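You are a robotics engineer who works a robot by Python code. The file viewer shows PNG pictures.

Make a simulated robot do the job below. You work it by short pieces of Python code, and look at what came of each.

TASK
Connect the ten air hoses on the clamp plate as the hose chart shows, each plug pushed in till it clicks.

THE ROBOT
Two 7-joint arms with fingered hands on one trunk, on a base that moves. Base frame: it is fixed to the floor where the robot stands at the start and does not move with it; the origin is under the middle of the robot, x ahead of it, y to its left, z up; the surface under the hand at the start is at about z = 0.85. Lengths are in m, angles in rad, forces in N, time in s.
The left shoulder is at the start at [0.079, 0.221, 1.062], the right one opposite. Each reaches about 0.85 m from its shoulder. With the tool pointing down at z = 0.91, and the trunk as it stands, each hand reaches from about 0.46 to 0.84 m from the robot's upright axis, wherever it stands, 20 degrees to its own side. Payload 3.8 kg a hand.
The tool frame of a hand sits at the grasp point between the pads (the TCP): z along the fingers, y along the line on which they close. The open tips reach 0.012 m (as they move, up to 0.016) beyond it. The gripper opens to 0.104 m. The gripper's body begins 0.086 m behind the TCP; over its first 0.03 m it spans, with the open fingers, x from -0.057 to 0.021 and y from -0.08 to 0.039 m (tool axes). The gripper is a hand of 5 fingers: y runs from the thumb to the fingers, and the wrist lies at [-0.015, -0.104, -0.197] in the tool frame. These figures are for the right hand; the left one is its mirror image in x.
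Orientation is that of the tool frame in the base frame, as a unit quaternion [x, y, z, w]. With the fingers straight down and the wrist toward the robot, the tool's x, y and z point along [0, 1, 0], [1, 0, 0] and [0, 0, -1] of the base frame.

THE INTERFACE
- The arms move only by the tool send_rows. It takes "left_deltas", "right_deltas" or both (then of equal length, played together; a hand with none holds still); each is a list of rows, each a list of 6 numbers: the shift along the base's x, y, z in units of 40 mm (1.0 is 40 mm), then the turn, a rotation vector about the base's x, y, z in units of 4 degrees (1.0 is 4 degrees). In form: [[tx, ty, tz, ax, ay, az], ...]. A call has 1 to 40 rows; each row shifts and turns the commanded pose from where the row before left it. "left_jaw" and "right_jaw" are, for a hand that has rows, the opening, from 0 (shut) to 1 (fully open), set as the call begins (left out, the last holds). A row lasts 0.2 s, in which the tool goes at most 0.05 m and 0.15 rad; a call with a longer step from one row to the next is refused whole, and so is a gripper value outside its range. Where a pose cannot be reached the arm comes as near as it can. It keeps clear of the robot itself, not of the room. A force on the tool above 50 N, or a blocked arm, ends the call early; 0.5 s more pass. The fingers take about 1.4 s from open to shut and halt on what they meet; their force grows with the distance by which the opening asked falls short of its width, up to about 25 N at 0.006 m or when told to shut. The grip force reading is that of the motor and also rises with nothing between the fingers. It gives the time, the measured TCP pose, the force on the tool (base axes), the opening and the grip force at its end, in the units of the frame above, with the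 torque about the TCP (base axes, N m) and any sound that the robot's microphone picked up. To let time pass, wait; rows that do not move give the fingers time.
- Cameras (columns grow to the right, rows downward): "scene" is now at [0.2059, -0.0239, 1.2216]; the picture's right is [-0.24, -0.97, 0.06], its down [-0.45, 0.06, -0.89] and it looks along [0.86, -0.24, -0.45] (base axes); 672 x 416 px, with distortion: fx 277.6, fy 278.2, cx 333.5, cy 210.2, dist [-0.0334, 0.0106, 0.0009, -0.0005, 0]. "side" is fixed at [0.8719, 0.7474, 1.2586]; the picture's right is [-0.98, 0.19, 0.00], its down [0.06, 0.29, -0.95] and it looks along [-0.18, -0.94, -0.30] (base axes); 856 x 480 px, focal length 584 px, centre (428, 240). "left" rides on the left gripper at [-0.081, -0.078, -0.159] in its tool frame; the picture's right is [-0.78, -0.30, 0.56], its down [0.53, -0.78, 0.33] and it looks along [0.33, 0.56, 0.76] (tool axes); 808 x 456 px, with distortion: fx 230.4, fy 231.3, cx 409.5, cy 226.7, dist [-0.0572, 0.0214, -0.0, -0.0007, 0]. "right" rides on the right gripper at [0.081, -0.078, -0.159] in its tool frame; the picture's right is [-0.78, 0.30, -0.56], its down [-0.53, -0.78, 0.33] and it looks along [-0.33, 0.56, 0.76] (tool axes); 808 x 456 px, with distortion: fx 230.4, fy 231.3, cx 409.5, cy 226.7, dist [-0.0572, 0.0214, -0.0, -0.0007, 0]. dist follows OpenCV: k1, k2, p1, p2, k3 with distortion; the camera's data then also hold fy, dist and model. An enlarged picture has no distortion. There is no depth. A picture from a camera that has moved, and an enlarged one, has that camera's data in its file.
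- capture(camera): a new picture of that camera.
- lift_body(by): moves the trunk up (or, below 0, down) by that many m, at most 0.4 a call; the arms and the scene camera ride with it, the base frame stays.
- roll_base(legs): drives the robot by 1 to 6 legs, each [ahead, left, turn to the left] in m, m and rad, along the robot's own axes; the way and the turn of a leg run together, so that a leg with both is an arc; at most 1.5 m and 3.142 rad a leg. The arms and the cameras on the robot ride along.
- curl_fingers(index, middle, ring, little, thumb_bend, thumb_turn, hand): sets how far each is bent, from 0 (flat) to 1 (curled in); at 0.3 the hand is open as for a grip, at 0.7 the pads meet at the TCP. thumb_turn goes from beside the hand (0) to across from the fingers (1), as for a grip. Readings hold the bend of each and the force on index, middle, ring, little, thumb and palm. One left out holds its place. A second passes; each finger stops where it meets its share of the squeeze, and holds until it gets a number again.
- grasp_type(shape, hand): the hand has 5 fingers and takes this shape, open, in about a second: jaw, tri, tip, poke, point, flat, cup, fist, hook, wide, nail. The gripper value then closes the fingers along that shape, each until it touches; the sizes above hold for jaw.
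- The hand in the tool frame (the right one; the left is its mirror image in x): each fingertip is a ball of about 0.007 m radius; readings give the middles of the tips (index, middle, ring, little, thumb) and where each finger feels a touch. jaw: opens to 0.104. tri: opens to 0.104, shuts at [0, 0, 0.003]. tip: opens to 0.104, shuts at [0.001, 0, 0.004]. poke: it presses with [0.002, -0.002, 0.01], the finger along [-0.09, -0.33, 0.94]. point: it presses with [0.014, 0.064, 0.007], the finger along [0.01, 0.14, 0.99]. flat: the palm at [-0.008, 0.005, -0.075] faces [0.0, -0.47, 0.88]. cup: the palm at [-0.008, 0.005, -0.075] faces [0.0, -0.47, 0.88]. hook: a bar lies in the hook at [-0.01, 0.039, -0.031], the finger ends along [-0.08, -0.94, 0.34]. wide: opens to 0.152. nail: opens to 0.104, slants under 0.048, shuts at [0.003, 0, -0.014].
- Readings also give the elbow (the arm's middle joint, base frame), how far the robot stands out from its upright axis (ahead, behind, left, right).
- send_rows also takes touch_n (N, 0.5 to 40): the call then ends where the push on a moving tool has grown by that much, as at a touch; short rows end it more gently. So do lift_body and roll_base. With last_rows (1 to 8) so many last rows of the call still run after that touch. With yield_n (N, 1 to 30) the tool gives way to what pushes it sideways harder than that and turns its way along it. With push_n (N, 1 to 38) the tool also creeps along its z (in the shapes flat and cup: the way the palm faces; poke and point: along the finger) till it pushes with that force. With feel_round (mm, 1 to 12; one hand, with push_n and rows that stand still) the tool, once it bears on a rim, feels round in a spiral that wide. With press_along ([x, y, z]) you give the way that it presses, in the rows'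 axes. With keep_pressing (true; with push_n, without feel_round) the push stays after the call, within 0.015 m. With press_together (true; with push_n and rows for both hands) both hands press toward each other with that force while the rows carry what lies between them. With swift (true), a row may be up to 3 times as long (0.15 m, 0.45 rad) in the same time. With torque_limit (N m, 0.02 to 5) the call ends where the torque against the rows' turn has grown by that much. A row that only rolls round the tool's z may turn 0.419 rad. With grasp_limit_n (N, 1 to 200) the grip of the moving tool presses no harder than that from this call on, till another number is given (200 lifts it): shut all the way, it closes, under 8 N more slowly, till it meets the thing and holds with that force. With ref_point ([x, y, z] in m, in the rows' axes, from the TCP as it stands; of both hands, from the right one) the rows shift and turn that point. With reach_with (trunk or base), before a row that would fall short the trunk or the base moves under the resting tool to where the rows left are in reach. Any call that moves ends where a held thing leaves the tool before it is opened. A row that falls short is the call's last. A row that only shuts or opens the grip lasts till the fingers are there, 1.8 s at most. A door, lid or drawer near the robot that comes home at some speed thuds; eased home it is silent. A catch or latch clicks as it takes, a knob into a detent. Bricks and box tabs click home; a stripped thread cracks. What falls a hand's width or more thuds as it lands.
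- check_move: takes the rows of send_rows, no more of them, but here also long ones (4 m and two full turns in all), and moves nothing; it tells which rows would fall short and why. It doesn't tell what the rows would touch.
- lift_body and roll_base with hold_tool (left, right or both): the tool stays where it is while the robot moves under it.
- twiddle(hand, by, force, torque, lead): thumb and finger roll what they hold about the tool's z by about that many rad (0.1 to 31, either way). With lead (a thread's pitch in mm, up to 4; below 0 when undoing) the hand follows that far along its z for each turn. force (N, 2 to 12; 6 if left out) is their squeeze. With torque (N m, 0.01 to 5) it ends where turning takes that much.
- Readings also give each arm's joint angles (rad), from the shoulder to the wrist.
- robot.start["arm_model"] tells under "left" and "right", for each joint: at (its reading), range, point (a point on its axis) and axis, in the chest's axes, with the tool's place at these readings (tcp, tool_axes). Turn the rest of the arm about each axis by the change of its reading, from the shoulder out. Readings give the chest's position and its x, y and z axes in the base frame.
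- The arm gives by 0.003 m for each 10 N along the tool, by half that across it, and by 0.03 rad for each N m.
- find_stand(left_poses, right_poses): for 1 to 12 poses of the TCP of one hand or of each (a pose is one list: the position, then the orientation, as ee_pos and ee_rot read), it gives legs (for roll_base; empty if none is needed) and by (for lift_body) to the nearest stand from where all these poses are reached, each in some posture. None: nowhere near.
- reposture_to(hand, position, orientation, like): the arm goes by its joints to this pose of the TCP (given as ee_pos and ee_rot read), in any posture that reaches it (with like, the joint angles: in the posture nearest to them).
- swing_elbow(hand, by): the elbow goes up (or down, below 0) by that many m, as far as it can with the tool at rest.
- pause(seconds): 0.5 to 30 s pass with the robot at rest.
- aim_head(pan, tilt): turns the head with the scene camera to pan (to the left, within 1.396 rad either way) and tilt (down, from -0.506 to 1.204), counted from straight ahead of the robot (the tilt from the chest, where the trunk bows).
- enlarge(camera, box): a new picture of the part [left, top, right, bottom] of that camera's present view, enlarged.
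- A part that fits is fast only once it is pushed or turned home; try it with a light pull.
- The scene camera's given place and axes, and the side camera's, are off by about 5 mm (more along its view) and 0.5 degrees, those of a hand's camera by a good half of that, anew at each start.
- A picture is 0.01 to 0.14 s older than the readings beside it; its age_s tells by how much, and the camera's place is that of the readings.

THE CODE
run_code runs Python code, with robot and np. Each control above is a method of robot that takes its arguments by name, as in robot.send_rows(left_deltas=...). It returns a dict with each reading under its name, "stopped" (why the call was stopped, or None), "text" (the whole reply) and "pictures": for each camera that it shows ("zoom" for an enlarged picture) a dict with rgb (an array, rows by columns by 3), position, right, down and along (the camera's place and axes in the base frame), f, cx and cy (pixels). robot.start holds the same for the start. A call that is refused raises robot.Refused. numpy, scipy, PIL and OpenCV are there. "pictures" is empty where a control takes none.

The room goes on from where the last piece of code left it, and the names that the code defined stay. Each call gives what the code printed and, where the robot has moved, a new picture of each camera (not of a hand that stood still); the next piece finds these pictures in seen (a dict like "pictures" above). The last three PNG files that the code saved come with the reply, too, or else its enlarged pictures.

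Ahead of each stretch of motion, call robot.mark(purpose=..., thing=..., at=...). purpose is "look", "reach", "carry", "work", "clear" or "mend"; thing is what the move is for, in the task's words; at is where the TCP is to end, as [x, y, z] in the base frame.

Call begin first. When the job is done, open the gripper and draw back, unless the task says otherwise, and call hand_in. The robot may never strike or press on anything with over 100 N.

Request:
begin()

```text
The code runs in /workdir/runs/start0.
t: 0.0
left_ee_pos: [0.5734, 0.2041, 1.1967]
left_ee_rot: [0.707, 0.707, 0.0, 0.0]
left_wrist_force: [-0.1, 0.6, -0.2]
left_ft_torque: [0.0, -0.04, -0.01]
left_finger_gap: 0.1037
left_grip_force: 0.1
left_shape: jaw
left_bend: [0.3, 0.3, 0.3, 0.3, 0.3, 0.97]
left_finger forces: [0.1, 0.1, 0.0, 0.0, 0.0, 0.0]
left_fingertips: [[-0.006, 0.0579, 0.0032], [0.0109, 0.0594, 0.0041], [0.0276, 0.0594, 0.0001], [0.0436, 0.0565, -0.0194], [-0.0001, -0.0591, 0.002]]
left_joint angles: [2.002, 0.56, -0.752, 1.407, 1.047, -2.011, 0.564]
left_elbow: [0.3324, 0.3568, 1.1292]
right_ee_pos: [0.4037, -0.2566, 1.17]
right_ee_rot: [0.707, 0.707, 0.0, -0.001]
right_wrist_force: [-0.2, 0.0, 0.0]
right_ft_torque: [-0.04, 0.03, -0.02]
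right_finger_gap: 0.1037
right_grip_force: 0.1
right_shape: jaw
right_bend: [0.3, 0.3, 0.3, 0.3, 0.3, 0.97]
right_finger forces: [0.1, 0.0, 0.0, 0.1, 0.0, 0.1]
right_fingertips: [[0.0058, 0.0576, 0.0028], [-0.0113, 0.0592, 0.0038], [-0.0287, 0.0585, -0.0001], [-0.0423, 0.0576, -0.0187], [-0.0002, -0.0589, 0.0013]]
right_joint angles: [0.443, 2.11, 0.614, 2.03, 2.047, -1.449, 0.707]
right_elbow: [0.0699, -0.4629, 1.2281]
trunk travel left (down, up): [-0.15, 0.306]
robot x, y, heading: [-0.0041, 0.0012, 0.0]
stands out: [0.649, 0.316, 0.439, 0.542]
chest position: [0.0411, 0.0003, 1.0712]
chest axes: [[0.97, 0.0, -0.243], [0.0, 1.0, 0.0], [0.243, 0.0, 0.97]]
head pan, tilt: [-0.248, 0.232]
at 0 s; pictures: scene, right, left, side
```

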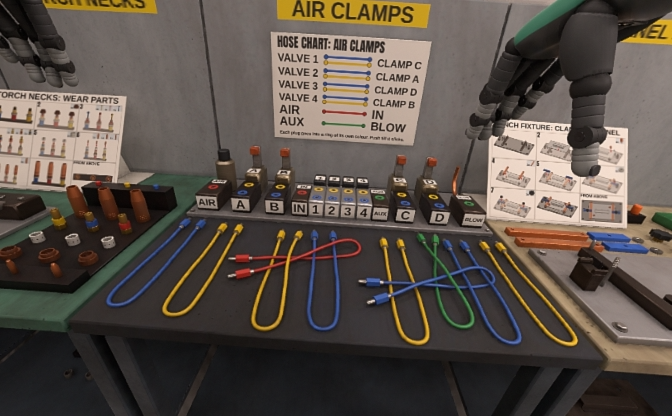

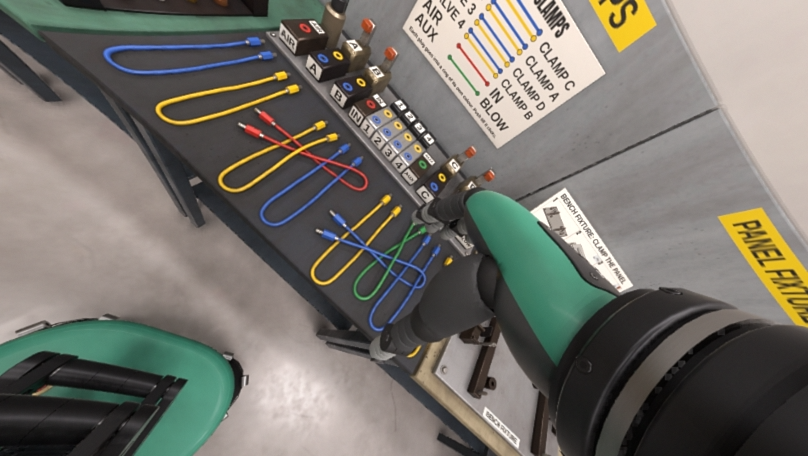

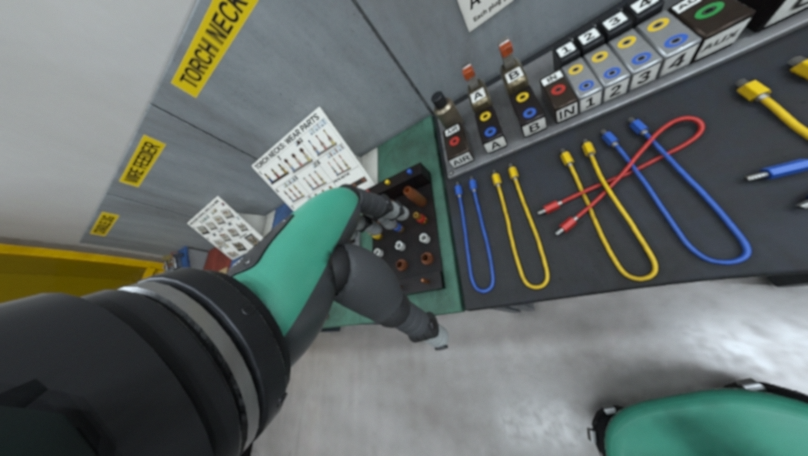

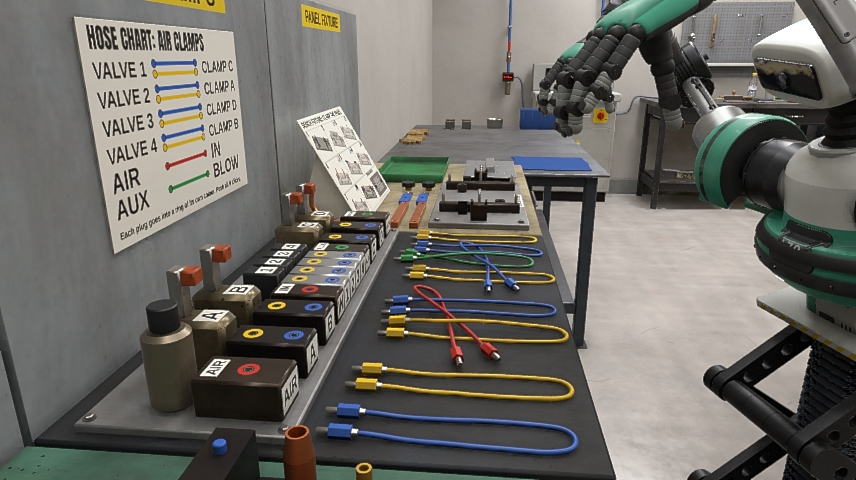

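```python
import numpy as np, cv2
from PIL import Image
print(robot.start.keys())
for k,v in robot.start['pictures'].items():
    print(k,{a:(b if a!='rgb' else b.shape) for a,b in v.items()})
print(robot.start['arm_model'])
r=robot.enlarge(camera='scene',box=[260,20,450,150])
r=robot.enlarge(camera='scene',box=[180,135,350,240])
r=robot.enlarge(camera='scene',box=[330,135,500,240])
print(r['text']); print(r['pictures'].keys())
```

```text
dict_keys(['stopped', 'text', 't', 'left_ee_pos', 'left_ee_rot', 'left_wrist_force', 'left_ft_torque', 'left_finger_gap', 'left_grip_force', 'left_shape', 'left_bend', 'left_finger forces', 'left_fingertips', 'left_joint angles', 'left_elbow', 'right_ee_pos', 'right_ee_rot', 'right_wrist_force', 'right_ft_torque', 'right_finger_gap', 'right_grip_force', 'right_shape', 'right_bend', 'right_finger forces', 'right_fingertips', 'right_joint angles', 'right_elbow', 'trunk travel left (down, up)', 'robot x, y, heading', 'stands out', 'chest position', 'chest axes', 'head pan, tilt', 'pictures', 'arm_model'])
scene {'position': array([ 0.2059, -0.0239,  1.2216]), 'right': array([-0.2387, -0.9693,  0.0598]), 'down': array([-0.4532,  0.0567, -0.8896]), 'along': array([ 0.8588, -0.2394, -0.4529]), 'f': 277.6, 'cx': 333.5, 'cy': 210.2, 'fy': 278.2, 'dist': array([-0.0334,  0.0106,  0.0009, -0.0005,  0.    ]), 'model': 'radial', 'age_s': 0.05, 'rgb': (416, 672, 3)}
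right {'position': array([ 0.3263, -0.1748,  1.3272]), 'right': array([ 0.2957, -0.7757,  0.5575]), 'down': array([-0.7773, -0.5347, -0.3315]), 'along': array([ 0.5553, -0.3354, -0.761 ]), 'f': 230.4, 'cx': 409.5, 'cy': 226.7, 'fy': 231.3, 'dist': array([-0.0572,  0.0214, -0.    , -0.0007,  0.    ]), 'model': 'radial', 'age_s': 0.053, 'rgb': (456, 808, 3)}
left {'position': array([0.4952, 0.1222, 1.3559]), 'right': array([-0.2969, -0.7766, -0.5556]), 'down': array([-0.7764,  0.5351, -0.3329]), 'along': array([ 0.5559,  0.3325, -0.7618]), 'f': 230.4, 'cx': 409.5, 'cy': 226.7, 'fy': 231.3, 'dist': array([-0.0572,  0.0214, -0.    , -0.0007,  0.    ]), 'model': 'radial', 'age_s': 0.036, 'rgb': (456, 808, 3)}
side {'position': array([0.8719, 0.7474, 1.2586]), 'right': array([-0.9823,  0.1873,  0.    ]), 'down': array([ 0.0557,  0.292 , -0.9548]), 'along': array([-0.1788, -0.9379, -0.2972]), 'f': 583.9, 'cx': 428.0, 'cy': 240.0, 'age_s': 0.06, 'rgb': (480, 856, 3)}
{'left': {'at': [2.00119, 0.56043, -0.75154, 1.40674, 1.04807, -2.0101, 0.56374], 'range': [[-1.15192, 2.96706], [-0.40143, 2.56563], [-2.56563, 2.56563], [0.03491, 2.51327], [-2.86234, 2.86234], [-2.00713, 2.00713], [-3.00197, 3.00197]], 'point': [[0.0396, 0.1521, 0.0002], [0.0396, 0.2211, 0.0002], [0.1071, 0.2677, 0.0312], [0.2651, 0.3592, 0.1276], [0.3032, 0.3268, 0.2245], [0.3367, 0.2189, 0.4168], [0.3795, 0.2189, 0.3822]], 'axis': [[0.0, -1.0, 0.0], [-0.4175, 0.0, 0.9087], [-0.7697, -0.5315, -0.3537], [0.6379, -0.619, -0.4582], [-0.15, 0.4837, -0.8623], [-0.3359, -0.8452, -0.4157], [-0.7778, 0.0, 0.6285]], 'slides': [False, False, False, False, False, False, False], 'tcp': [0.4859, 0.2039, 0.2508], 'tool_axes': [[0.0, 1.0, 0.0], [0.97, -0.0001, 0.2429], [0.2429, 0.0, -0.97]]}, 'right': {'at': [0.44279, 2.10923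, 0.61383, 2.02912, 2.04675, -1.4481, 0.70721], 'range': [[-1.15192, 2.96706], [-0.40143, 2.56563], [-2.56563, 2.56563], [0.03491, 2.51327], [-2.86234, 2.86234], [-2.00713, 2.00713], [-3.00197, 3.00197]], 'point': [[0.0396, -0.1521, 0.0002], [0.0396, -0.2211, 0.0002], [0.0204, -0.2963, 0.0408], [-0.009, -0.463, 0.1591], [0.0518, -0.4143, 0.2353], [0.1788, -0.2705, 0.3491], [0.2216, -0.2705, 0.3145]], 'axis': [[0.0, -1.0, 0.0], [-0.9034, 0.0, -0.4287], [-0.2199, -0.8585, 0.4633], [-0.8213, 0.4192, 0.3871], [0.5694, 0.6448, 0.5099], [0.4081, -0.7602, 0.5054], [0.7779, -0.0001, -0.6284]], 'slides': [False, False, False, False, False, False, False], 'tcp': [0.3281, -0.2555, 0.1831], 'tool_axes': [[0.0002, 1.0, 0.0], [0.97, -0.0002, 0.2431], [0.2431, 0.0, -0.97]]}}
3.90 times; it has an f, cx and cy of its own
dict_keys(['zoom'])
at 0 s; pictures: 002_zoom.png, 003_zoom.png, 004_zoom.png
```

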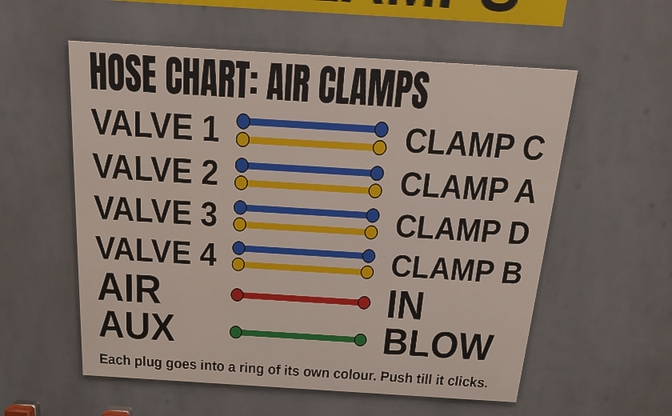

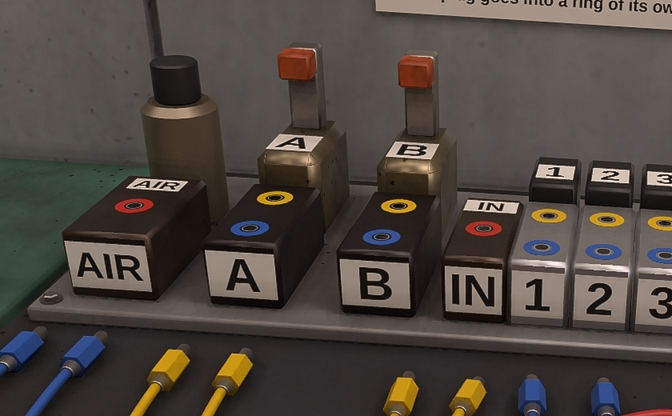

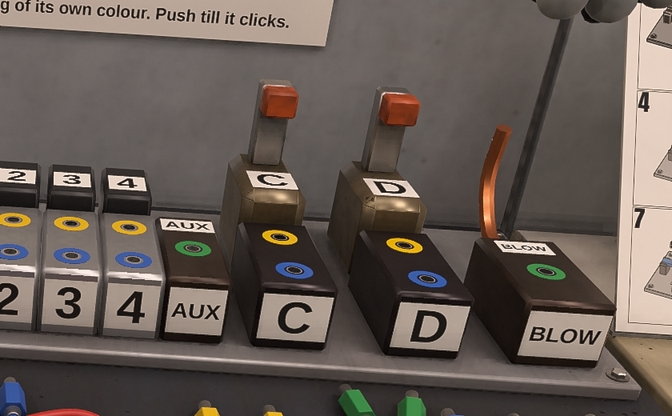

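```python
r=robot.enlarge(camera='side',box=[300,330,460,460])
r=robot.enlarge(camera='side',box=[350,220,560,370])
r=robot.enlarge(camera='side',box=[170,190,420,440])
print(r['pictures']['zoom'].keys())
print({a:(b if a!='rgb' else b.shape) for a,b in r['pictures']['zoom'].items()})
```

```text
dict_keys(['position', 'right', 'down', 'along', 'f', 'cx', 'cy', 'age_s', 'rgb'])
{'position': array([0.8719, 0.7474, 1.2586]), 'right': array([-0.9823,  0.1873,  0.    ]), 'down': array([ 0.0557,  0.292 , -0.9548]), 'along': array([-0.1788, -0.9379, -0.2972]), 'f': 1121.1, 'cx': 683.4, 'cy': 96.0, 'age_s': 0.06, 'rgb': (480, 856, 3)}
at 0 s; pictures: 005_zoom.png, 006_zoom.png, 007_zoom.png
```

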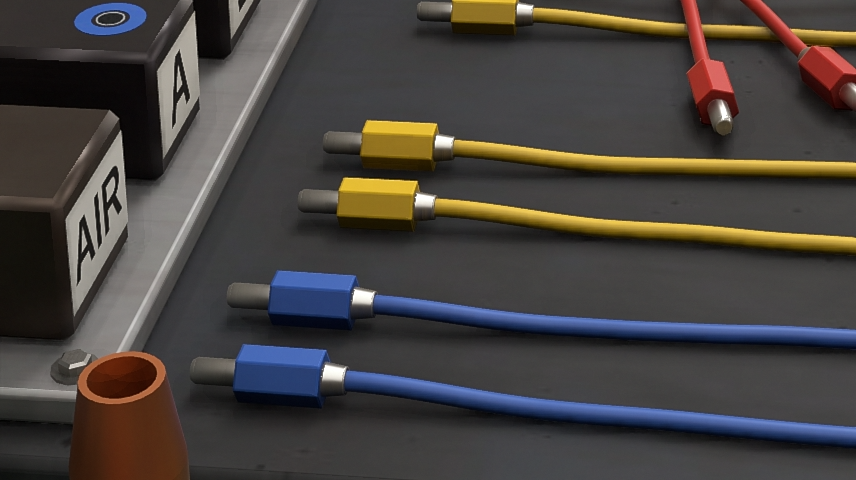

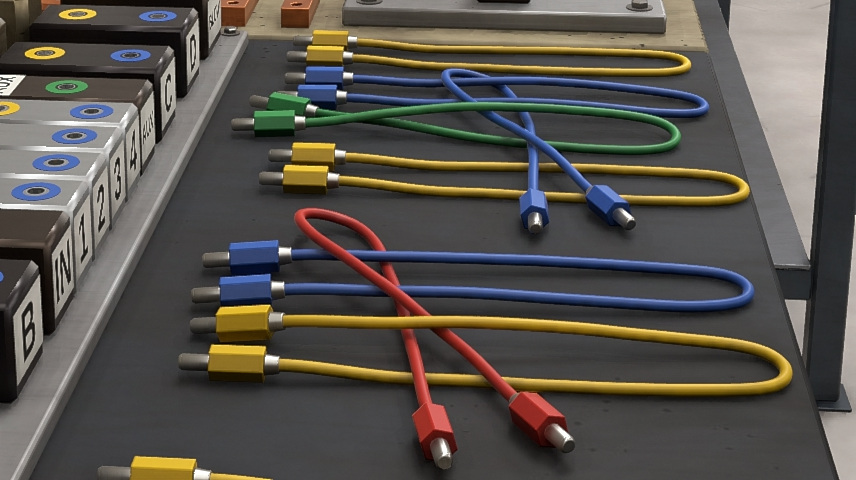

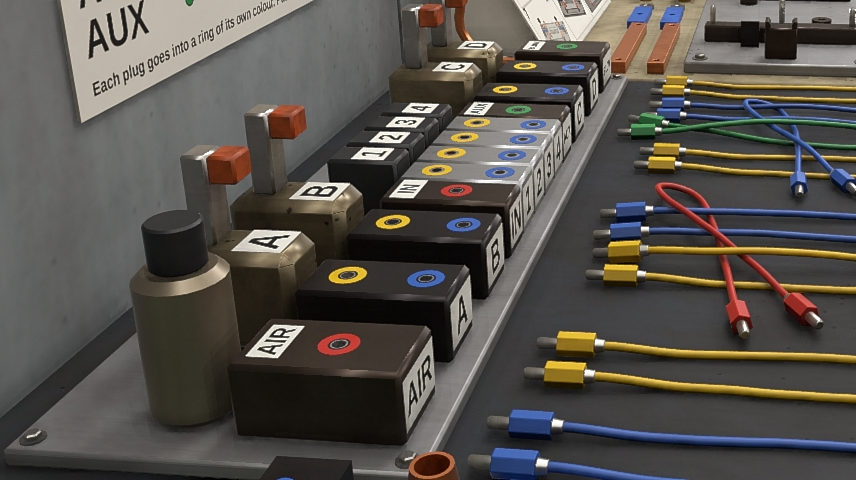

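```python
import numpy as np, cv2, pickle
from PIL import Image, ImageDraw
from scipy.spatial.transform import Rotation as Rot
from scipy.optimize import least_squares
np.set_printoptions(precision=4,suppress=True,linewidth=160)
def camR(p):
    R=np.array([p['right'],p['down'],p['along']],float).T
    u,s,vt=np.linalg.svd(R); return u@vt
def Kd(p):
    K=np.array([[p['f'],0,p['cx']],[0,p.get('fy',p['f']),p['cy']],[0,0,1.]])
    d=np.array(p.get('dist',np.zeros(5)),float)
    return K,d
def proj(p,X):
    X=np.atleast_2d(np.array(X,float)); R=camR(p); K,d=Kd(p)
    Xc=(X-p['position'])@R
    uv,_=cv2.projectPoints(Xc.reshape(-1,1,3),np.zeros(3),np.zeros(3),K,d)
    return uv.reshape(-1,2)
def ray(p,uv):
    K,d=Kd(p)
    n=cv2.undistortPointsIter(np.array(uv,float).reshape(-1,1,2),K,d,None,None,(3,50,1e-9)).reshape(-1,2)
    v=np.c_[n,np.ones(len(n))]@camR(p).T
    return v/np.linalg.norm(v,axis=1)[:,None]
def onz(p,uv,z):
    v=ray(p,uv); t=(z-p['position'][2])/v[:,2]
    return p['position']+v*t[:,None]
def tri(obs):
    A=np.zeros((3,3));b=np.zeros(3)
    for p,uv in obs:
        v=ray(p,uv)[0]; M=np.eye(3)-np.outer(v,v); A+=M;b+=M@p['position']
    X=np.linalg.solve(A,b)
    res=[np.linalg.norm(np.cross(X-p['position'],ray(p,uv)[0])) for p,uv in obs]
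    return X,np.array(res)
def zoom(cam,box):
    return robot.enlarge(camera=cam,box=[int(b) for b in box])['pictures']['zoom']
def save(img,name):
    Image.fromarray(np.asarray(img).astype(np.uint8)).save(name)
S0=robot.start['pictures']
print(tri([(S0['scene'],[214,187]),(S0['side'],[248,369])]))
print(tri([(S0['scene'],[468,204]),(S0['side'],[367,214])]))
print(tri([(S0['scene'],[214,187]),(S0['side'],[248,369]),(S0['right'],[303,29]),(S0['left'],[454,141])]))
z1=zoom('right',[260,0,500,230])
z2=zoom('left',[420,20,620,180])
z3=zoom('left',[560,0,760,120])
```

```text
(array([0.9658, 0.1102, 0.9128]), array([0.0019, 0.0019]))
(array([ 0.7668, -0.5562,  0.9186]), array([0.0021, 0.0021]))
(array([0.9625, 0.1123, 0.9118]), array([0.005 , 0.0023, 0.0084, 0.0021]))
at 0 s; pictures: 008_zoom.png, 009_zoom.png, 010_zoom.png
```

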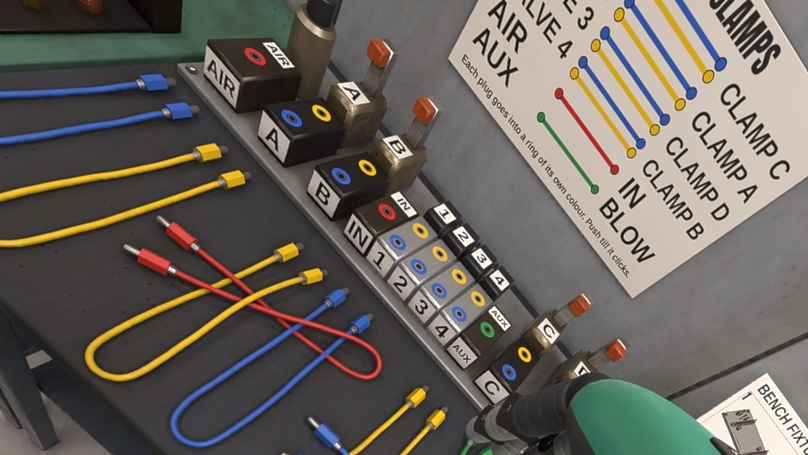

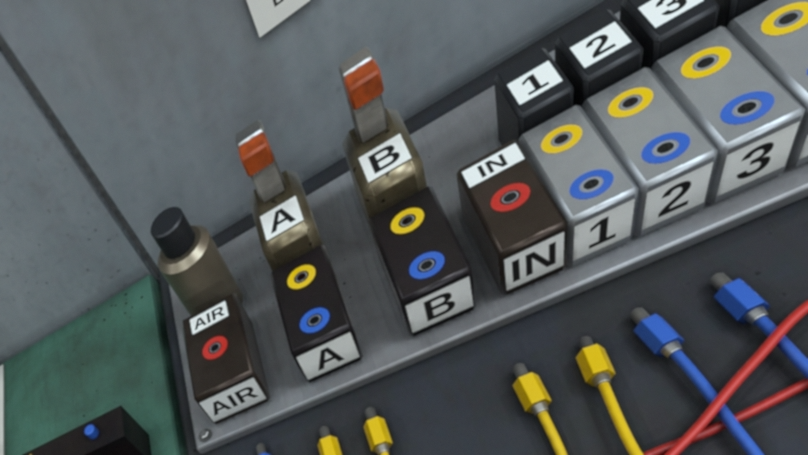

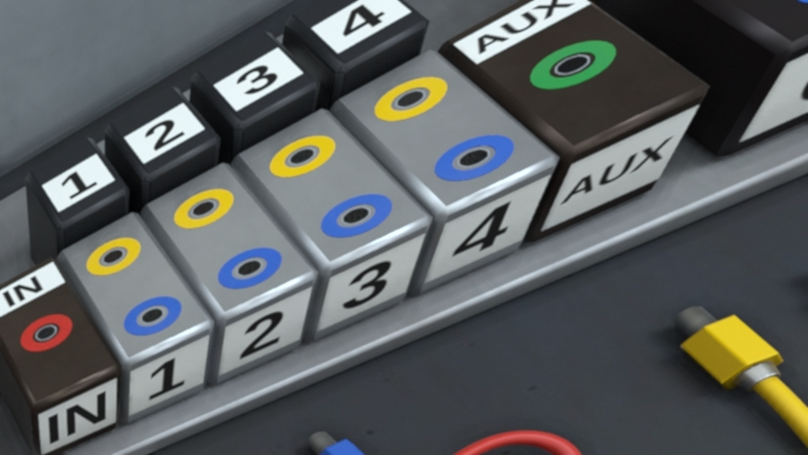

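```python
sc_px={'AIR':(214,187),'Ab':(243.5,192.5),'Ay':(250,185),'Bb':(277,195),'By':(281,187),'IN':(303,193),
'1b':(317.5,197.5),'1y':(319,189.5),'2b':(333,198.5),'2y':(333.5,190.5),'3b':(348.5,199.5),'3y':(348,191.5),'4b':(364,200.5),'4y':(363,192.5),
'AUX':(379,197.5),'Cb':(405,203),'Cy':(401,195),'Db':(438,205.5),'Dy':(432,197),'BLOW':(468,204)}
def colof(n):
    return {'AIR':'r','IN':'r','AUX':'g','BLOW':'g'}.get(n,n[-1])
def cmask(rgb,c,smin=110,vmin=50):
    h=cv2.cvtColor(np.ascontiguousarray(rgb),cv2.COLOR_RGB2HSV).astype(int); H,S,V=h[...,0],h[...,1],h[...,2]
    m={'r':((H<7)|(H>170)),'g':((H>50)&(H<88)),'b':((H>100)&(H<122)),'y':((H>17)&(H<33))}[c]
    return (m&(S>smin)&(V>vmin)).astype(np.uint8)
def zoom_at(cam,pic,X,k=6):
    H,W=pic['rgb'].shape[:2]; u,v=proj(pic,X)[0]
    w,h=W/k,H/k
    if not(0<=u<W and 0<=v<H): return None
    l=min(max(u-w/2,0),W-w-1); t=min(max(v-h/2,0),H-h-1)
    return zoom(cam,[l,t,l+w,t+h])
def ring_in(z,X,c,maxd=0.014,smin=110):
    m=cmask(z['rgb'],c,smin); m=cv2.morphologyEx(m,cv2.MORPH_CLOSE,np.ones((3,3),np.uint8))
    cs,_=cv2.findContours(m,cv2.RETR_EXTERNAL,cv2.CHAIN_APPROX_NONE)
    best=None
    for ct in cs:
        if len(ct)<30: continue
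        P=onz(z,ct.reshape(-1,2).astype(float),X[2])[:,:2]
        A=np.c_[2*P,np.ones(len(P))]; s=np.linalg.lstsq(A,(P**2).sum(1),rcond=None)[0]
        c0=s[:2]; r=np.sqrt(s[2]+c0@c0); e=np.std(np.linalg.norm(P-c0,axis=1))
        d=np.linalg.norm(c0-X[:2])
        if 0.007<r<0.016 and e<0.0015 and d<maxd and (best is None or d<best[0]): best=(d,c0,r,e)
    if best is None: return None
    return proj(z,[*best[1],X[2]])[0],best[2],best[3]
rough={n:onz(S0['scene'],[uv],0.915)[0] for n,uv in sc_px.items()}
obs0={}
for n,X in rough.items():
    s=''
    for cam in ['scene','side','right','left']:
        z=zoom_at(cam,S0[cam],X)
        if z is None: continue
        r=ring_in(z,X,colof(n),0.018)
        if r is None: continue
        zz={k:v for k,v in z.items() if k!='rgb'}
        obs0[(n,cam)]=(zz,r[0])
        s+=' %s %s r%.4f e%.4f'%(cam,onz(z,[r[0]],0.915)[0][:2],r[1],r[2])
    print(n,s)
save(S0['scene']['rgb'],'a.png')
```

```text
AIR  scene [0.9677 0.1115] r0.0139 e0.0005 side [0.9633 0.1183] r0.0128 e0.0001 right [0.9548 0.1113] r0.0133 e0.0003 left [0.9605 0.11  ] r0.0132 e0.0002
Ab  scene [0.9197 0.0321] r0.0130 e0.0003 side [0.9142 0.0388] r0.0127 e0.0001 right [0.9064 0.0324] r0.0129 e0.0002 left [0.9115 0.0323] r0.0130 e0.0002
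Ay  scene [0.9732 0.017 ] r0.0133 e0.0004 side [0.9667 0.0234] r0.0130 e0.0002 right [0.9593 0.0174] r0.0130 e0.0003 left [0.9636 0.0167] r0.0131 e0.0002
Bb  scene [ 0.8959 -0.0542] r0.0128 e0.0003 side [ 0.889  -0.0478] r0.0127 e0.0002 right [ 0.8821 -0.0536] r0.0129 e0.0002 left [ 0.8862 -0.0527] r0.0129 e0.0002
By  scene [ 0.9498 -0.0696] r0.0132 e0.0003 side [ 0.9415 -0.0631] r0.0131 e0.0003 right [ 0.935  -0.0686] r0.0130 e0.0003 left [ 0.9383 -0.0683] r0.0131 e0.0002
IN  scene [ 0.903 -0.125] r0.0137 e0.0005 side [ 0.8943 -0.1184] r0.0130 e0.0002 right [ 0.8883 -0.1235] r0.0133 e0.0003 left [ 0.8914 -0.1222] r0.0129 e0.0002
1b  scene [ 0.8667 -0.1596] r0.0119 e0.0003 side [ 0.8584 -0.1525] r0.0122 e0.0002 right [ 0.8527 -0.1577] r0.0120 e0.0002 left [ 0.8556 -0.1557] r0.0121 e0.0001
1y  scene [ 0.921  -0.1752] r0.0133 e0.0004 side [ 0.911  -0.1681] r0.0126 e0.0002 right [ 0.9055 -0.173 ] r0.0126 e0.0002 left [ 0.9077 -0.1714] r0.0122 e0.0001
2b  scene [ 0.8556 -0.2003] r0.0120 e0.0003 side [ 0.8465 -0.193 ] r0.0121 e0.0002 right [ 0.8411 -0.1979] r0.0120 e0.0002 left [ 0.8438 -0.1955] r0.0121 e0.0001
2y  scene [ 0.9098 -0.216 ] r0.0133 e0.0004 side [ 0.8992 -0.2086] r0.0126 e0.0002 right [ 0.8941 -0.2132] r0.0126 e0.0002 left [ 0.896  -0.2112] r0.0123 e0.0001
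3b  scene [ 0.8446 -0.2409] r0.0119 e0.0003 side [ 0.8347 -0.2334] r0.0121 e0.0002 right [ 0.8299 -0.2382] r0.0120 e0.0001 left [ 0.8319 -0.2352] r0.0122 e0.0001
3y  scene [ 0.8987 -0.2567] r0.0133 e0.0004 side [ 0.8874 -0.2491] r0.0126 e0.0002 right [ 0.8826 -0.2533] r0.0126 e0.0002 left [ 0.8841 -0.251 ] r0.0123 e0.0001
4b  scene [ 0.8333 -0.2819] r0.0120 e0.0003 side [ 0.8229 -0.2741] r0.0121 e0.0002 right [ 0.8183 -0.2784] r0.0120 e0.0002 left [ 0.8202 -0.2751] r0.0122 e0.0001
4y  scene [ 0.8878 -0.2977] r0.0133 e0.0004 side [ 0.8756 -0.2897] r0.0126 e0.0002 right [ 0.8715 -0.2937] r0.0127 e0.0002 left [ 0.8723 -0.2908] r0.0123 e0.0001
AUX  scene [ 0.8459 -0.3305] r0.0121 e0.0004 side [ 0.8349 -0.322 ] r0.0118 e0.0003 right [ 0.8305 -0.3263] r0.0122 e0.0003 left [ 0.8317 -0.3229] r0.0125 e0.0001
Cb  scene [ 0.8044 -0.388 ] r0.0130 e0.0004 side [ 0.792  -0.3793] r0.0123 e0.0003 right [ 0.7887 -0.3829] r0.0128 e0.0002
Cy  scene [ 0.8581 -0.4038] r0.0134 e0.0004 side [ 0.8448 -0.3953] r0.0136 e0.0004 right [ 0.8418 -0.3981] r0.0130 e0.0002
Db  scene [ 0.78   -0.4761] r0.0132 e0.0004 side [ 0.7667 -0.4665] r0.0122 e0.0003
Dy  scene [ 0.8344 -0.4923] r0.0135 e0.0004 side [ 0.8194 -0.4826] r0.0135 e0.0004
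BLOW  scene [ 0.7799 -0.5711] r0.0120 e0.0006
at 0 s; pictures: a.png
```

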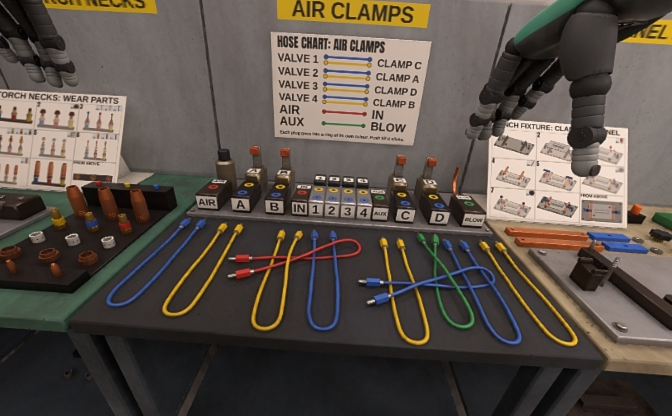

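```python
names=list(sc_px)
def corr(p,e):
    q=dict(p); R=camR(p); R2=R@Rot.from_rotvec(e[3:]).as_matrix()
    q['position']=p['position']+R@e[:3]; q['right'],q['down'],q['along']=R2.T; return q
cams=['scene','side','right','left']
sig={'scene':np.array([.004,.004,.007,.007,.007,.007]),'side':np.array([.004,.004,.007,.007,.007,.007]),'right':np.array([.002,.002,.004,.004,.004,.004]),'left':np.array([.002,.002,.004,.004,.004,.004])}
def unpack(x):
    E={c:x[6*i:6*i+6] for i,c in enumerate(cams)}; z=x[24]
    P={n:np.array([x[25+2*i],x[26+2*i],z]) for i,n in enumerate(names)}
    return E,P
def resf(x):
    E,P=unpack(x); r=[]
    for (n,c),(z,uv) in obs0.items():
        r+=list((proj(corr(z,E[c]),P[n])[0]-uv)/1.0)
    for c in cams: r+=list(E[c]/sig[c])
    return np.array(r)
x0=np.r_[np.zeros(24),0.915,np.array([rough[n][:2] for n in names]).ravel()]
s=least_squares(resf,x0,x_scale=0.001,loss='soft_l1')
E,P=unpack(s.x); print(np.std(s.fun)); 
for c in cams: print(c,E[c])
d=P['Ab']-P['Db']; psi=np.arctan2(d[1],d[0])-np.pi/2; print('psi',np.degrees(psi))
RB=Rot.from_euler('z',psi).as_matrix(); OB=(P['2b']+P['3b'])/2; OB[2]=0; print(OB, OB@RB)
for n in names: print(n,P[n],(P[n]-OB)@RB)
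def topview(p,z,u0=-0.38,u1=0.22,v0=-0.5,v1=0.5,res=0.001):
    us=np.arange(u1,u0,-res); vs=np.arange(v1,v0,-res); U,V=np.meshgrid(us,vs,indexing='ij')
    X=np.stack([U,V,np.full_like(U,z)],-1).reshape(-1,3)@RB.T+OB
    Xc=(X-p['position'])@camR(p); K,d=Kd(p)
    x=Xc[:,0]/Xc[:,2]; y=Xc[:,1]/Xc[:,2]; r2=x*x+y*y; f=1+d[0]*r2+d[1]*r2*r2
    xd=x*f+2*d[2]*x*y+d[3]*(r2+2*x*x); yd=y*f+d[2]*(r2+2*y*y)+2*d[3]*x*y
    mx=(K[0,0]*xd+K[0,2]); my=(K[1,1]*yd+K[1,2]); mx[Xc[:,2]<0.01]=-10
    return cv2.remap(p['rgb'],mx.reshape(U.shape).astype(np.float32),my.reshape(U.shape).astype(np.float32),cv2.INTER_CUBIC)
save(topview(corr(S0['side'],E['side']),0.857),'t1.png')
save(topview(corr(S0['scene'],E['scene']),0.857),'t2.png')
save(topview(corr(S0['right'],E['right']),0.857),'t3.png')
```

```text
0.2760479017467973
scene [ 0.0006  0.0028 -0.0038 -0.0071  0.0012  0.0068]
side [-0.0007  0.0001  0.0013 -0.0026 -0.0017  0.0001]
right [ 0.0002 -0.0009  0.0029 -0.0019  0.0004  0.0054]
left [-0.0001  0.0004 -0.0043 -0.0037 -0.0014 -0.0031]
psi -16.283962394379085
[ 0.8427 -0.2208  0.    ] [0.8708 0.0243 0.    ]
AIR [0.9661 0.1114 0.9095] [0.0252 0.3535 0.9095]
Ab [0.9165 0.0318 0.9095] [0.     0.2631 0.9095]
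Ay [0.9696 0.0163 0.9095] [0.0553 0.2632 0.9095]
Bb [ 0.8912 -0.0549  0.9095] [0.     0.1728 0.9095]
By [ 0.9442 -0.0705  0.9095] [0.0553 0.1727 0.9095]
IN [ 0.8967 -0.1257  0.9095] [0.0252 0.1065 0.9095]
1b [ 0.8605 -0.16    0.9095] [0.     0.0633 0.9095]
1y [ 0.9136 -0.1757  0.9095] [0.0554 0.0632 0.9095]
2b [ 0.8486 -0.2006  0.9095] [0.     0.0211 0.9095]
2y [ 0.9018 -0.2162  0.9095] [0.0554 0.0209 0.9095]
3b [ 0.8368 -0.2411  0.9095] [-0.     -0.0211  0.9095]
3y [ 0.8899 -0.2567  0.9095] [ 0.0554 -0.0212  0.9095]
4b [ 0.825  -0.2817  0.9095] [ 0.     -0.0634  0.9095]
4y [ 0.8781 -0.2973  0.9095] [ 0.0554 -0.0635  0.9095]
AUX [ 0.837  -0.3303  0.9095] [ 0.0252 -0.1067  0.9095]
Cb [ 0.7942 -0.3868  0.9095] [-0.0001 -0.1729  0.9095]
Cy [ 0.8473 -0.4025  0.9095] [ 0.0554 -0.1731  0.9095]
Db [ 0.7689 -0.4738  0.9095] [ 0.     -0.2636  0.9095]
Dy [ 0.8219 -0.4896  0.9095] [ 0.0554 -0.2638  0.9095]
BLOW [ 0.7671 -0.5672  0.9095] [ 0.0246 -0.3537  0.9095]
at 0 s; pictures: t1.png, t2.png, t3.png
```

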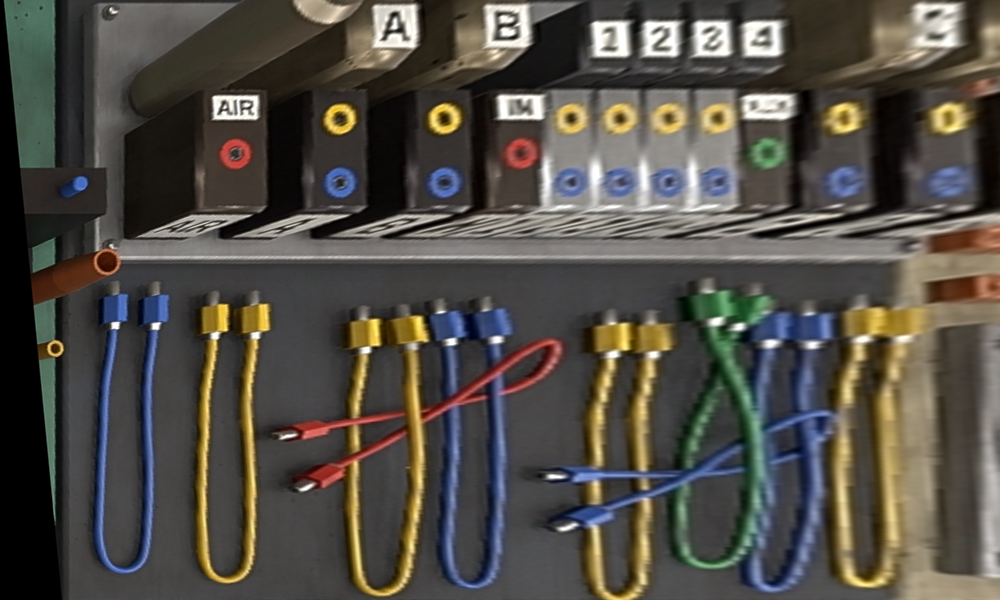

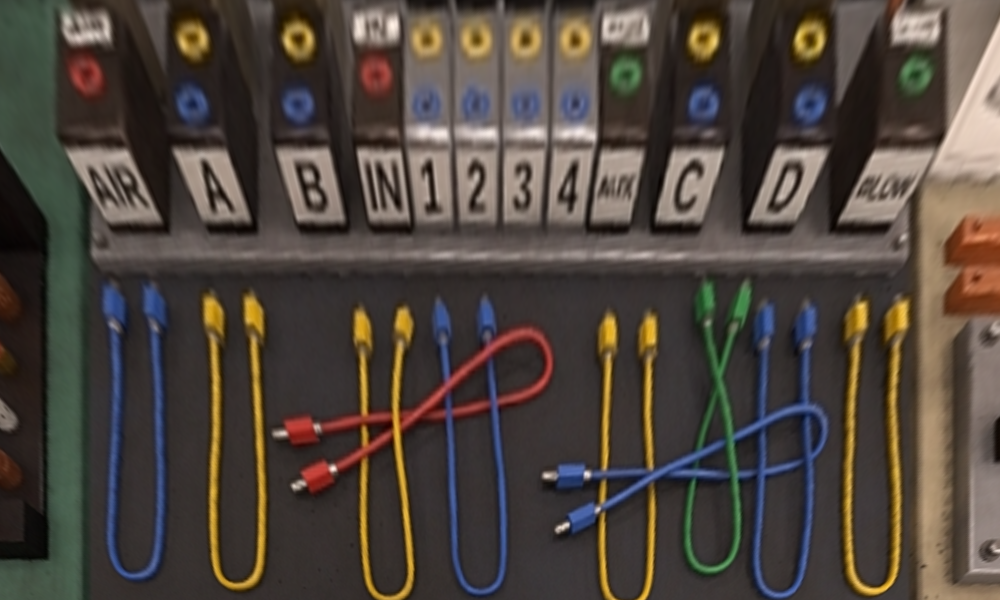

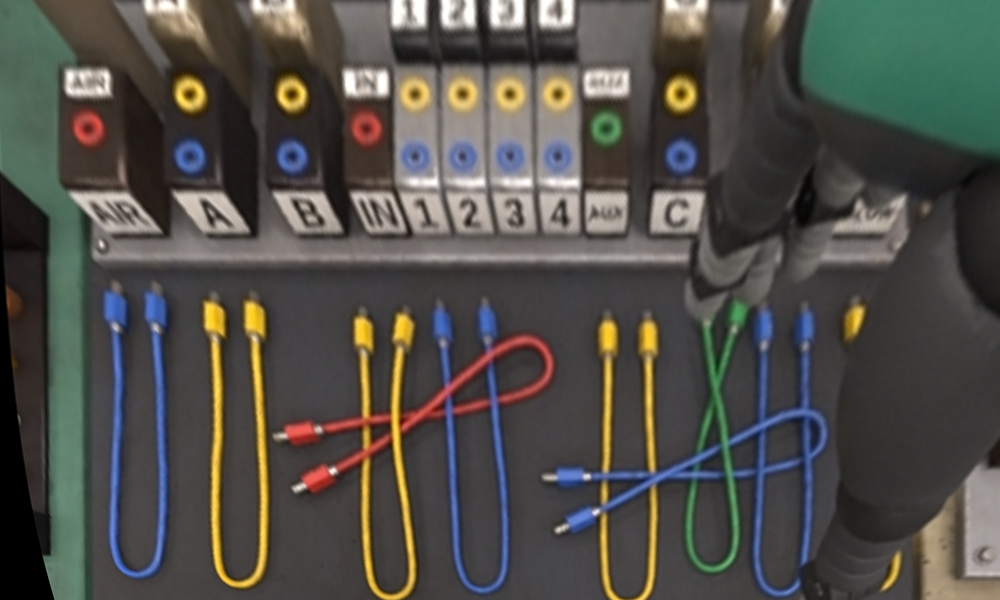

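```python
z=zoom('side',[520,0,790,150])
z=zoom('scene',[345,225,530,340])
z=zoom('scene',[215,215,375,315])
```

```text
at 0 s; pictures: 086_zoom.png, 087_zoom.png, 088_zoom.png
```

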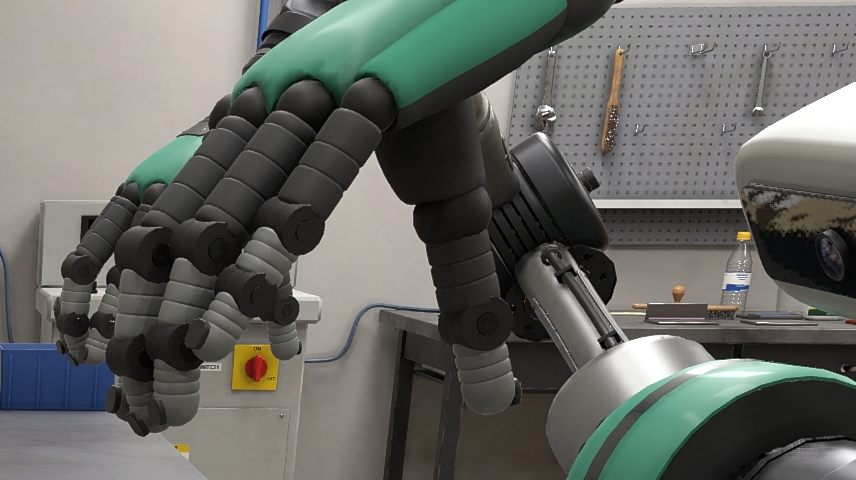

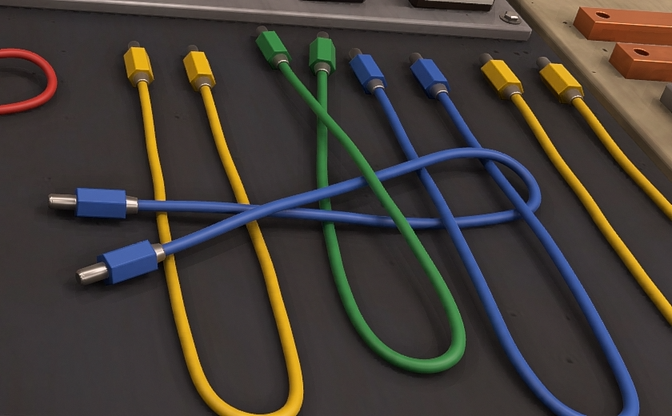

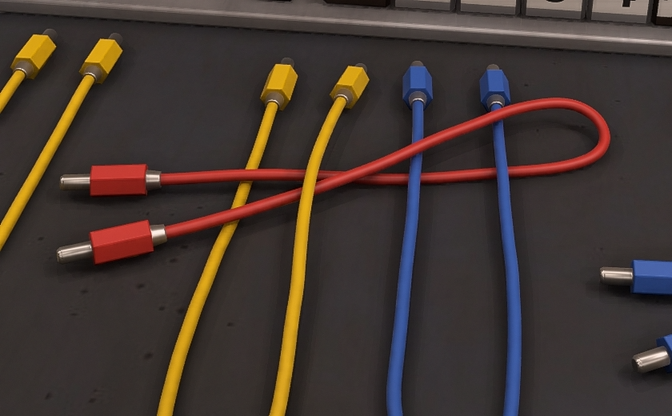

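```python
AM=robot.start['arm_model']
def rotm(a,t):
    a=np.asarray(a,float); a=a/np.linalg.norm(a); K=np.array([[0,-a[2],a[1]],[a[2],0,-a[0]],[-a[1],a[0],0]])
    return np.eye(3)+np.sin(t)*K+(1-np.cos(t))*K@K
AMn={h:{k:np.array(v,float) for k,v in AM[h].items()} for h in AM}
def fk(h,q,full=False):
    m=AMn[h]; R=np.eye(3); t=np.zeros(3); pts=[];axs=[]
    for i in range(7):
        p=m['point'][i]; a=m['axis'][i]
        pts.append(R@p+t); axs.append(R@a/np.linalg.norm(a))
        Ri=rotm(a,q[i]-m['at'][i]); t=R@(p-Ri@p)+t; R=R@Ri
    u,s,vt=np.linalg.svd(m['tool_axes'].T)
    P=R@m['tcp']+t; Rt=R@(u@vt)
    return (P,Rt,np.array(pts),np.array(axs)) if full else (P,Rt)
def ik(h,P,Rt,q0,it=60,wn=0.05):
    m=AMn[h]; lo,hi=m['range'].T; q=np.array(q0,float); mid=(lo+hi)/2; hw=(hi-lo)/2
    for k in range(it):
        p,R,pts,axs=fk(h,q,True)
        e=np.r_[P-p,0.3*Rot.from_matrix(Rt@R.T).as_rotvec()]
        J=np.r_[np.cross(axs,p-pts).T,0.3*axs.T]
        Ji=J.T@np.linalg.inv(J@J.T+1e-4*np.eye(6))
        dq=Ji@e
        if k<it-8: dq=dq+(np.eye(7)-Ji@J)@(-wn*((q-mid)/hw)**3/hw*4)
        n=np.abs(dq).max(); dq*=min(1,0.3/(n+1e-9))
        q=np.clip(q+dq,lo,hi)
    p,R=fk(h,q); err=np.linalg.norm(P-p)+0.3*np.linalg.norm(Rot.from_matrix(Rt@R.T).as_rotvec())
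    return q,err,np.min(np.minimum(q-lo,hi-q))
st=robot.start
print(np.array(st['chest position'])+np.array(st['chest axes']).T@fk('right',st['right_joint angles'])[0])
for z in (0.15,0.25): print(onz(S0['right'],[[243,375],[150,325],[225,420]],z))
Z=np.array([0,0,1.])
def grip_frame(hand,a):
    s=1 if hand=='right' else -1
    e3=np.array([-s*np.sin(a),0,np.cos(a)]); e2=np.array([0,1.,0]); return np.c_[np.cross(e2,e3),e2,e3]
def R_pick(hand,a,yaw):   # bench frame; plug pin points along yaw
    s=1 if hand=='right' else -1
    h=np.array([np.cos(yaw),np.sin(yaw),0]); e2=s*np.cross(Z,h)
    return np.c_[np.cross(e2,h),e2,h]@grip_frame(hand,a).T
def R_ins(hand,a,yaw):    # yaw: direction thumb->finger
    e2=np.array([np.cos(yaw),np.sin(yaw),0]); e3=-Z
    return np.c_[np.cross(e2,e3),e2,e3]@grip_frame(hand,a).T
Cax=np.array(st['chest axes']).T
def test(hand,P,R,base_u,lift,base_v=0,n=12,q0=None):
    c=np.array([base_u+0.045,base_v,1.071+lift]); Pc=Cax.T@(np.array(P)-c); Rc=Cax.T@R
    out=[]; rng=np.random.default_rng(0); lo,hi=AMn[hand]['range'].T
    for k in range(n):
        qq=(AMn[hand]['at'] if q0 is None else q0) if k==0 else rng.uniform(lo,hi)
        q,e,mg=ik(hand,Pc,Rc,qq)
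        if e<0.002 and not any(np.abs(q-o[0]).max()<0.5 for o in out): out.append((q,mg,c+Cax@fk(hand,q,True)[2][3]))
    return out
a=np.radians(35)
for lift in (0.1,0.25):
  print('lift',lift)
  for nm,P,R in [('pick',[-0.1,-0.12,0.86],R_pick('right',a,0)),('pickfar',[-0.1,-0.39,0.86],R_pick('right',a,0)),('ins3y',[0.055,-0.02,0.93],R_ins('right',a,0)),('insD',[0.055,-0.262,0.93],R_ins('right',a,0)),('pickX',[-0.26,-0.07,0.86],R_pick('right',a,np.pi/2))]:
    for q,mg,el in test('right',P,R,-0.63,lift): print(nm,q.round(2),round(mg,2),el.round(2))
```

```text
[ 0.4035 -0.2551  1.1689]
[[ 0.1729 -0.2677  0.15  ]
 [ 0.2263  0.0776  0.15  ]
 [ 0.0423 -0.2957  0.15  ]]
[[ 0.1859 -0.2598  0.25  ]
 [ 0.2348  0.0562  0.25  ]
 [ 0.0664 -0.2854  0.25  ]]
lift 0.1
pick [-0.96  2.22  0.55  2.17 -0.64 -0.47  1.06] 0.19 [-0.36 -0.44  1.21]
pick [ 0.26  0.77 -0.4   2.17  0.8  -0.67 -1.26] 0.34 [-0.52 -0.42  0.95]
pick [ 1.26  1.19 -1.55  2.17  0.18 -0.34 -0.13] 0.34 [-0.43 -0.48  1.09]
pickfar [ 0.01  0.69  0.42  1.78  1.65 -1.11 -2.23] 0.74 [-0.57 -0.42  0.94]
pickfar [-0.25  1.13  0.29  1.78 -0.99  0.72  0.74] 0.74 [-0.58 -0.49  1.05]
pickfar [ 0.13  0.5   0.5   1.78 -1.67  1.31  0.91] 0.7 [-0.55 -0.37  0.91]
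pickfar [ 1.22  1.63 -1.52  1.78 -0.11  0.5   0.14] 0.74 [-0.53 -0.51  1.16]
ins3y [ 1.37  0.56 -1.15  1.42 -2.09  0.83 -2.13] 0.77 [-0.3  -0.35  1.06]
ins3y [ 1.74  0.6  -1.69  1.42 -1.85  0.57 -1.96] 0.87 [-0.29 -0.36  1.14]
insD [-1.11  2.19  1.    1.3   2.44 -0.49  0.03] 0.04 [-0.36 -0.44  1.19]
insD [ 2.03 -0.27  2.14  1.3  -1.02 -1.28 -1.02] 0.13 [-0.26 -0.17  1.21]
insD [-0.82  2.42  0.41  1.3   0.24  0.43  2.57] 0.14 [-0.33 -0.4   1.25]
insD [ 1.11  0.85 -0.69  1.3  -1.68  0.96 -2.83] 0.18 [-0.37 -0.43  1.05]
insD [-0.77  2.56  0.21  1.3  -2.48 -0.48 -0.83] 0.0 [-0.32 -0.38  1.27]
pickX [-1.11  2.34  0.77  1.82  2.86 -1.13  2.99] 0.0 [-0.33 -0.42  1.19]
pickX [ 0.59  0.64 -0.52  1.82 -1.28  1.81  0.5 ] 0.2 [-0.44 -0.38  0.94]
pickX [ 0.61  0.66 -0.55  1.82  1.87 -1.79 -2.64] 0.22 [-0.44 -0.39  0.95]
pickX [-1.04  2.39  0.67  1.82 -0.19  1.11 -0.22] 0.11 [-0.32 -0.41  1.2 ]
pickX [ 1.44  0.98 -1.62  1.82 -0.73  1.31  0.19] 0.7 [-0.37 -0.45  1.09]
lift 0.25
pick [ 0.19  0.61 -0.52  1.77  1.02 -0.37 -1.75] 0.74 [-0.53 -0.38  1.06]
pick [ 1.12  0.95 -1.74  1.77 -0.96 -0.3   0.88] 0.74 [-0.4  -0.44  1.18]
pickfar [ 0.11  0.54  0.26  1.38  1.68 -1.05 -2.66] 0.34 [-0.55 -0.38  1.06]
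pickfar [ 0.23  0.29  0.52  1.38 -1.79  1.3   0.47] 0.69 [-0.53 -0.32  1.04]
pickfar [ 1.15  1.28 -1.79  1.38  0.44  0.61 -0.48] 0.78 [-0.46 -0.49  1.24]
ins3y [ 1.13  0.42 -1.11  1.15 -2.16  0.58 -2.32] 0.68 [-0.32 -0.32  1.15]
ins3y [ 1.74  0.36 -2.22  1.15 -2.02  0.1  -1.54] 0.35 [-0.27 -0.3   1.27]
insD [ 1.65 -0.17  2.08  1.01 -0.77 -1.17 -1.09] 0.23 [-0.26 -0.2   1.25]
insD [ 0.83  0.28  0.1   1.01 -2.25  1.11  2.96] 0.04 [-0.37 -0.31  1.09]
insD [ 1.84  0.65 -2.55  1.01 -2.58 -0.43 -0.99] 0.02 [-0.3  -0.38  1.29]
insD [ 1.24  0.82 -1.3   1.01  2.04 -0.55 -0.1 ] 0.83 [-0.36 -0.41  1.2 ]
pickX [ 0.61  0.59 -0.78  1.42 -1.39  1.65  0.1 ] 0.36 [-0.44 -0.37  1.08]
pickX [ 1.29  0.74 -1.82  1.42 -0.7   1.22 -0.15] 0.75 [-0.35 -0.4   1.19]
at 0 s; pictures: none, as the robot has not moved
```

```python
robot.mark(purpose='reach',thing='air hose plug',at=[0.5734,0.2041,1.1967])
r=robot.grasp_type(shape='tip',hand='left')
robot.mark(purpose='reach',thing='air hose plug',at=[0.4037,-0.2566,1.17])
r=robot.grasp_type(shape='tip',hand='right')
print(r['text'])
z=zoom('side',[520,0,790,150])
z=zoom('scene',[440,0,672,190])
```

```text
t: 1.8
left_ee_pos: [0.5734, 0.2041, 1.1967]
left_ee_rot: [0.707, 0.707, 0.0, 0.0]
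left_wrist_force: [0.1, -0.1, -0.3]
left_ft_torque: [-0.02, 0.0, -0.01]
left_finger_gap: 0.104
left_grip_force: 0.2
left_shape: tip
left_bend: [0.3, 0.93, 0.95, 0.96, 0.3, 0.97]
left_finger forces: [0.0, 0.1, 0.0, 0.0, 0.0, 0.0]
left_fingertips: [[-0.0005, 0.0583, 0.0027], [0.0087, -0.0029, -0.0468], [0.0245, -0.0065, -0.0553], [0.0357, -0.0076, -0.0603], [0.0002, -0.06, 0.0022]]
left_joint angles: [2.002, 0.56, -0.752, 1.407, 1.047, -2.011, 0.564]
left_elbow: [0.3324, 0.3568, 1.1292]
right_ee_pos: [0.4036, -0.2566, 1.17]
right_ee_rot: [0.707, 0.707, 0.0, -0.001]
right_wrist_force: [-0.5, 0.4, 0.4]
right_ft_torque: [0.01, 0.01, -0.03]
right_finger_gap: 0.1032
right_grip_force: 0.0
right_shape: tip
right_bend: [0.31, 0.9, 0.93, 0.92, 0.3, 0.97]
right_finger forces: [0.0, 0.1, 0.0, 0.1, 0.0, 0.0]
right_fingertips: [[0.0009, 0.0579, 0.004], [-0.0084, -0.0034, -0.0423], [-0.0247, -0.007, -0.052], [-0.0372, -0.008, -0.0554], [-0.0002, -0.0589, 0.0013]]
right_joint angles: [0.443, 2.11, 0.614, 2.03, 2.047, -1.449, 0.707]
right_elbow: [0.0699, -0.4629, 1.2281]
trunk travel left (down, up): [-0.15, 0.306]
robot x, y, heading: [-0.0041, 0.0012, 0.0]
stands out: [0.641, 0.316, 0.439, 0.542]
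chest position: [0.041, 0.0003, 1.0713]
chest axes: [[0.97, 0.0, -0.2429], [0.0, 1.0, 0.0], [0.2429, 0.0, 0.97]]
head pan, tilt: [-0.248, 0.232]
at 2 s; pictures: scene, side, 091_zoom.png, 092_zoom.png
```

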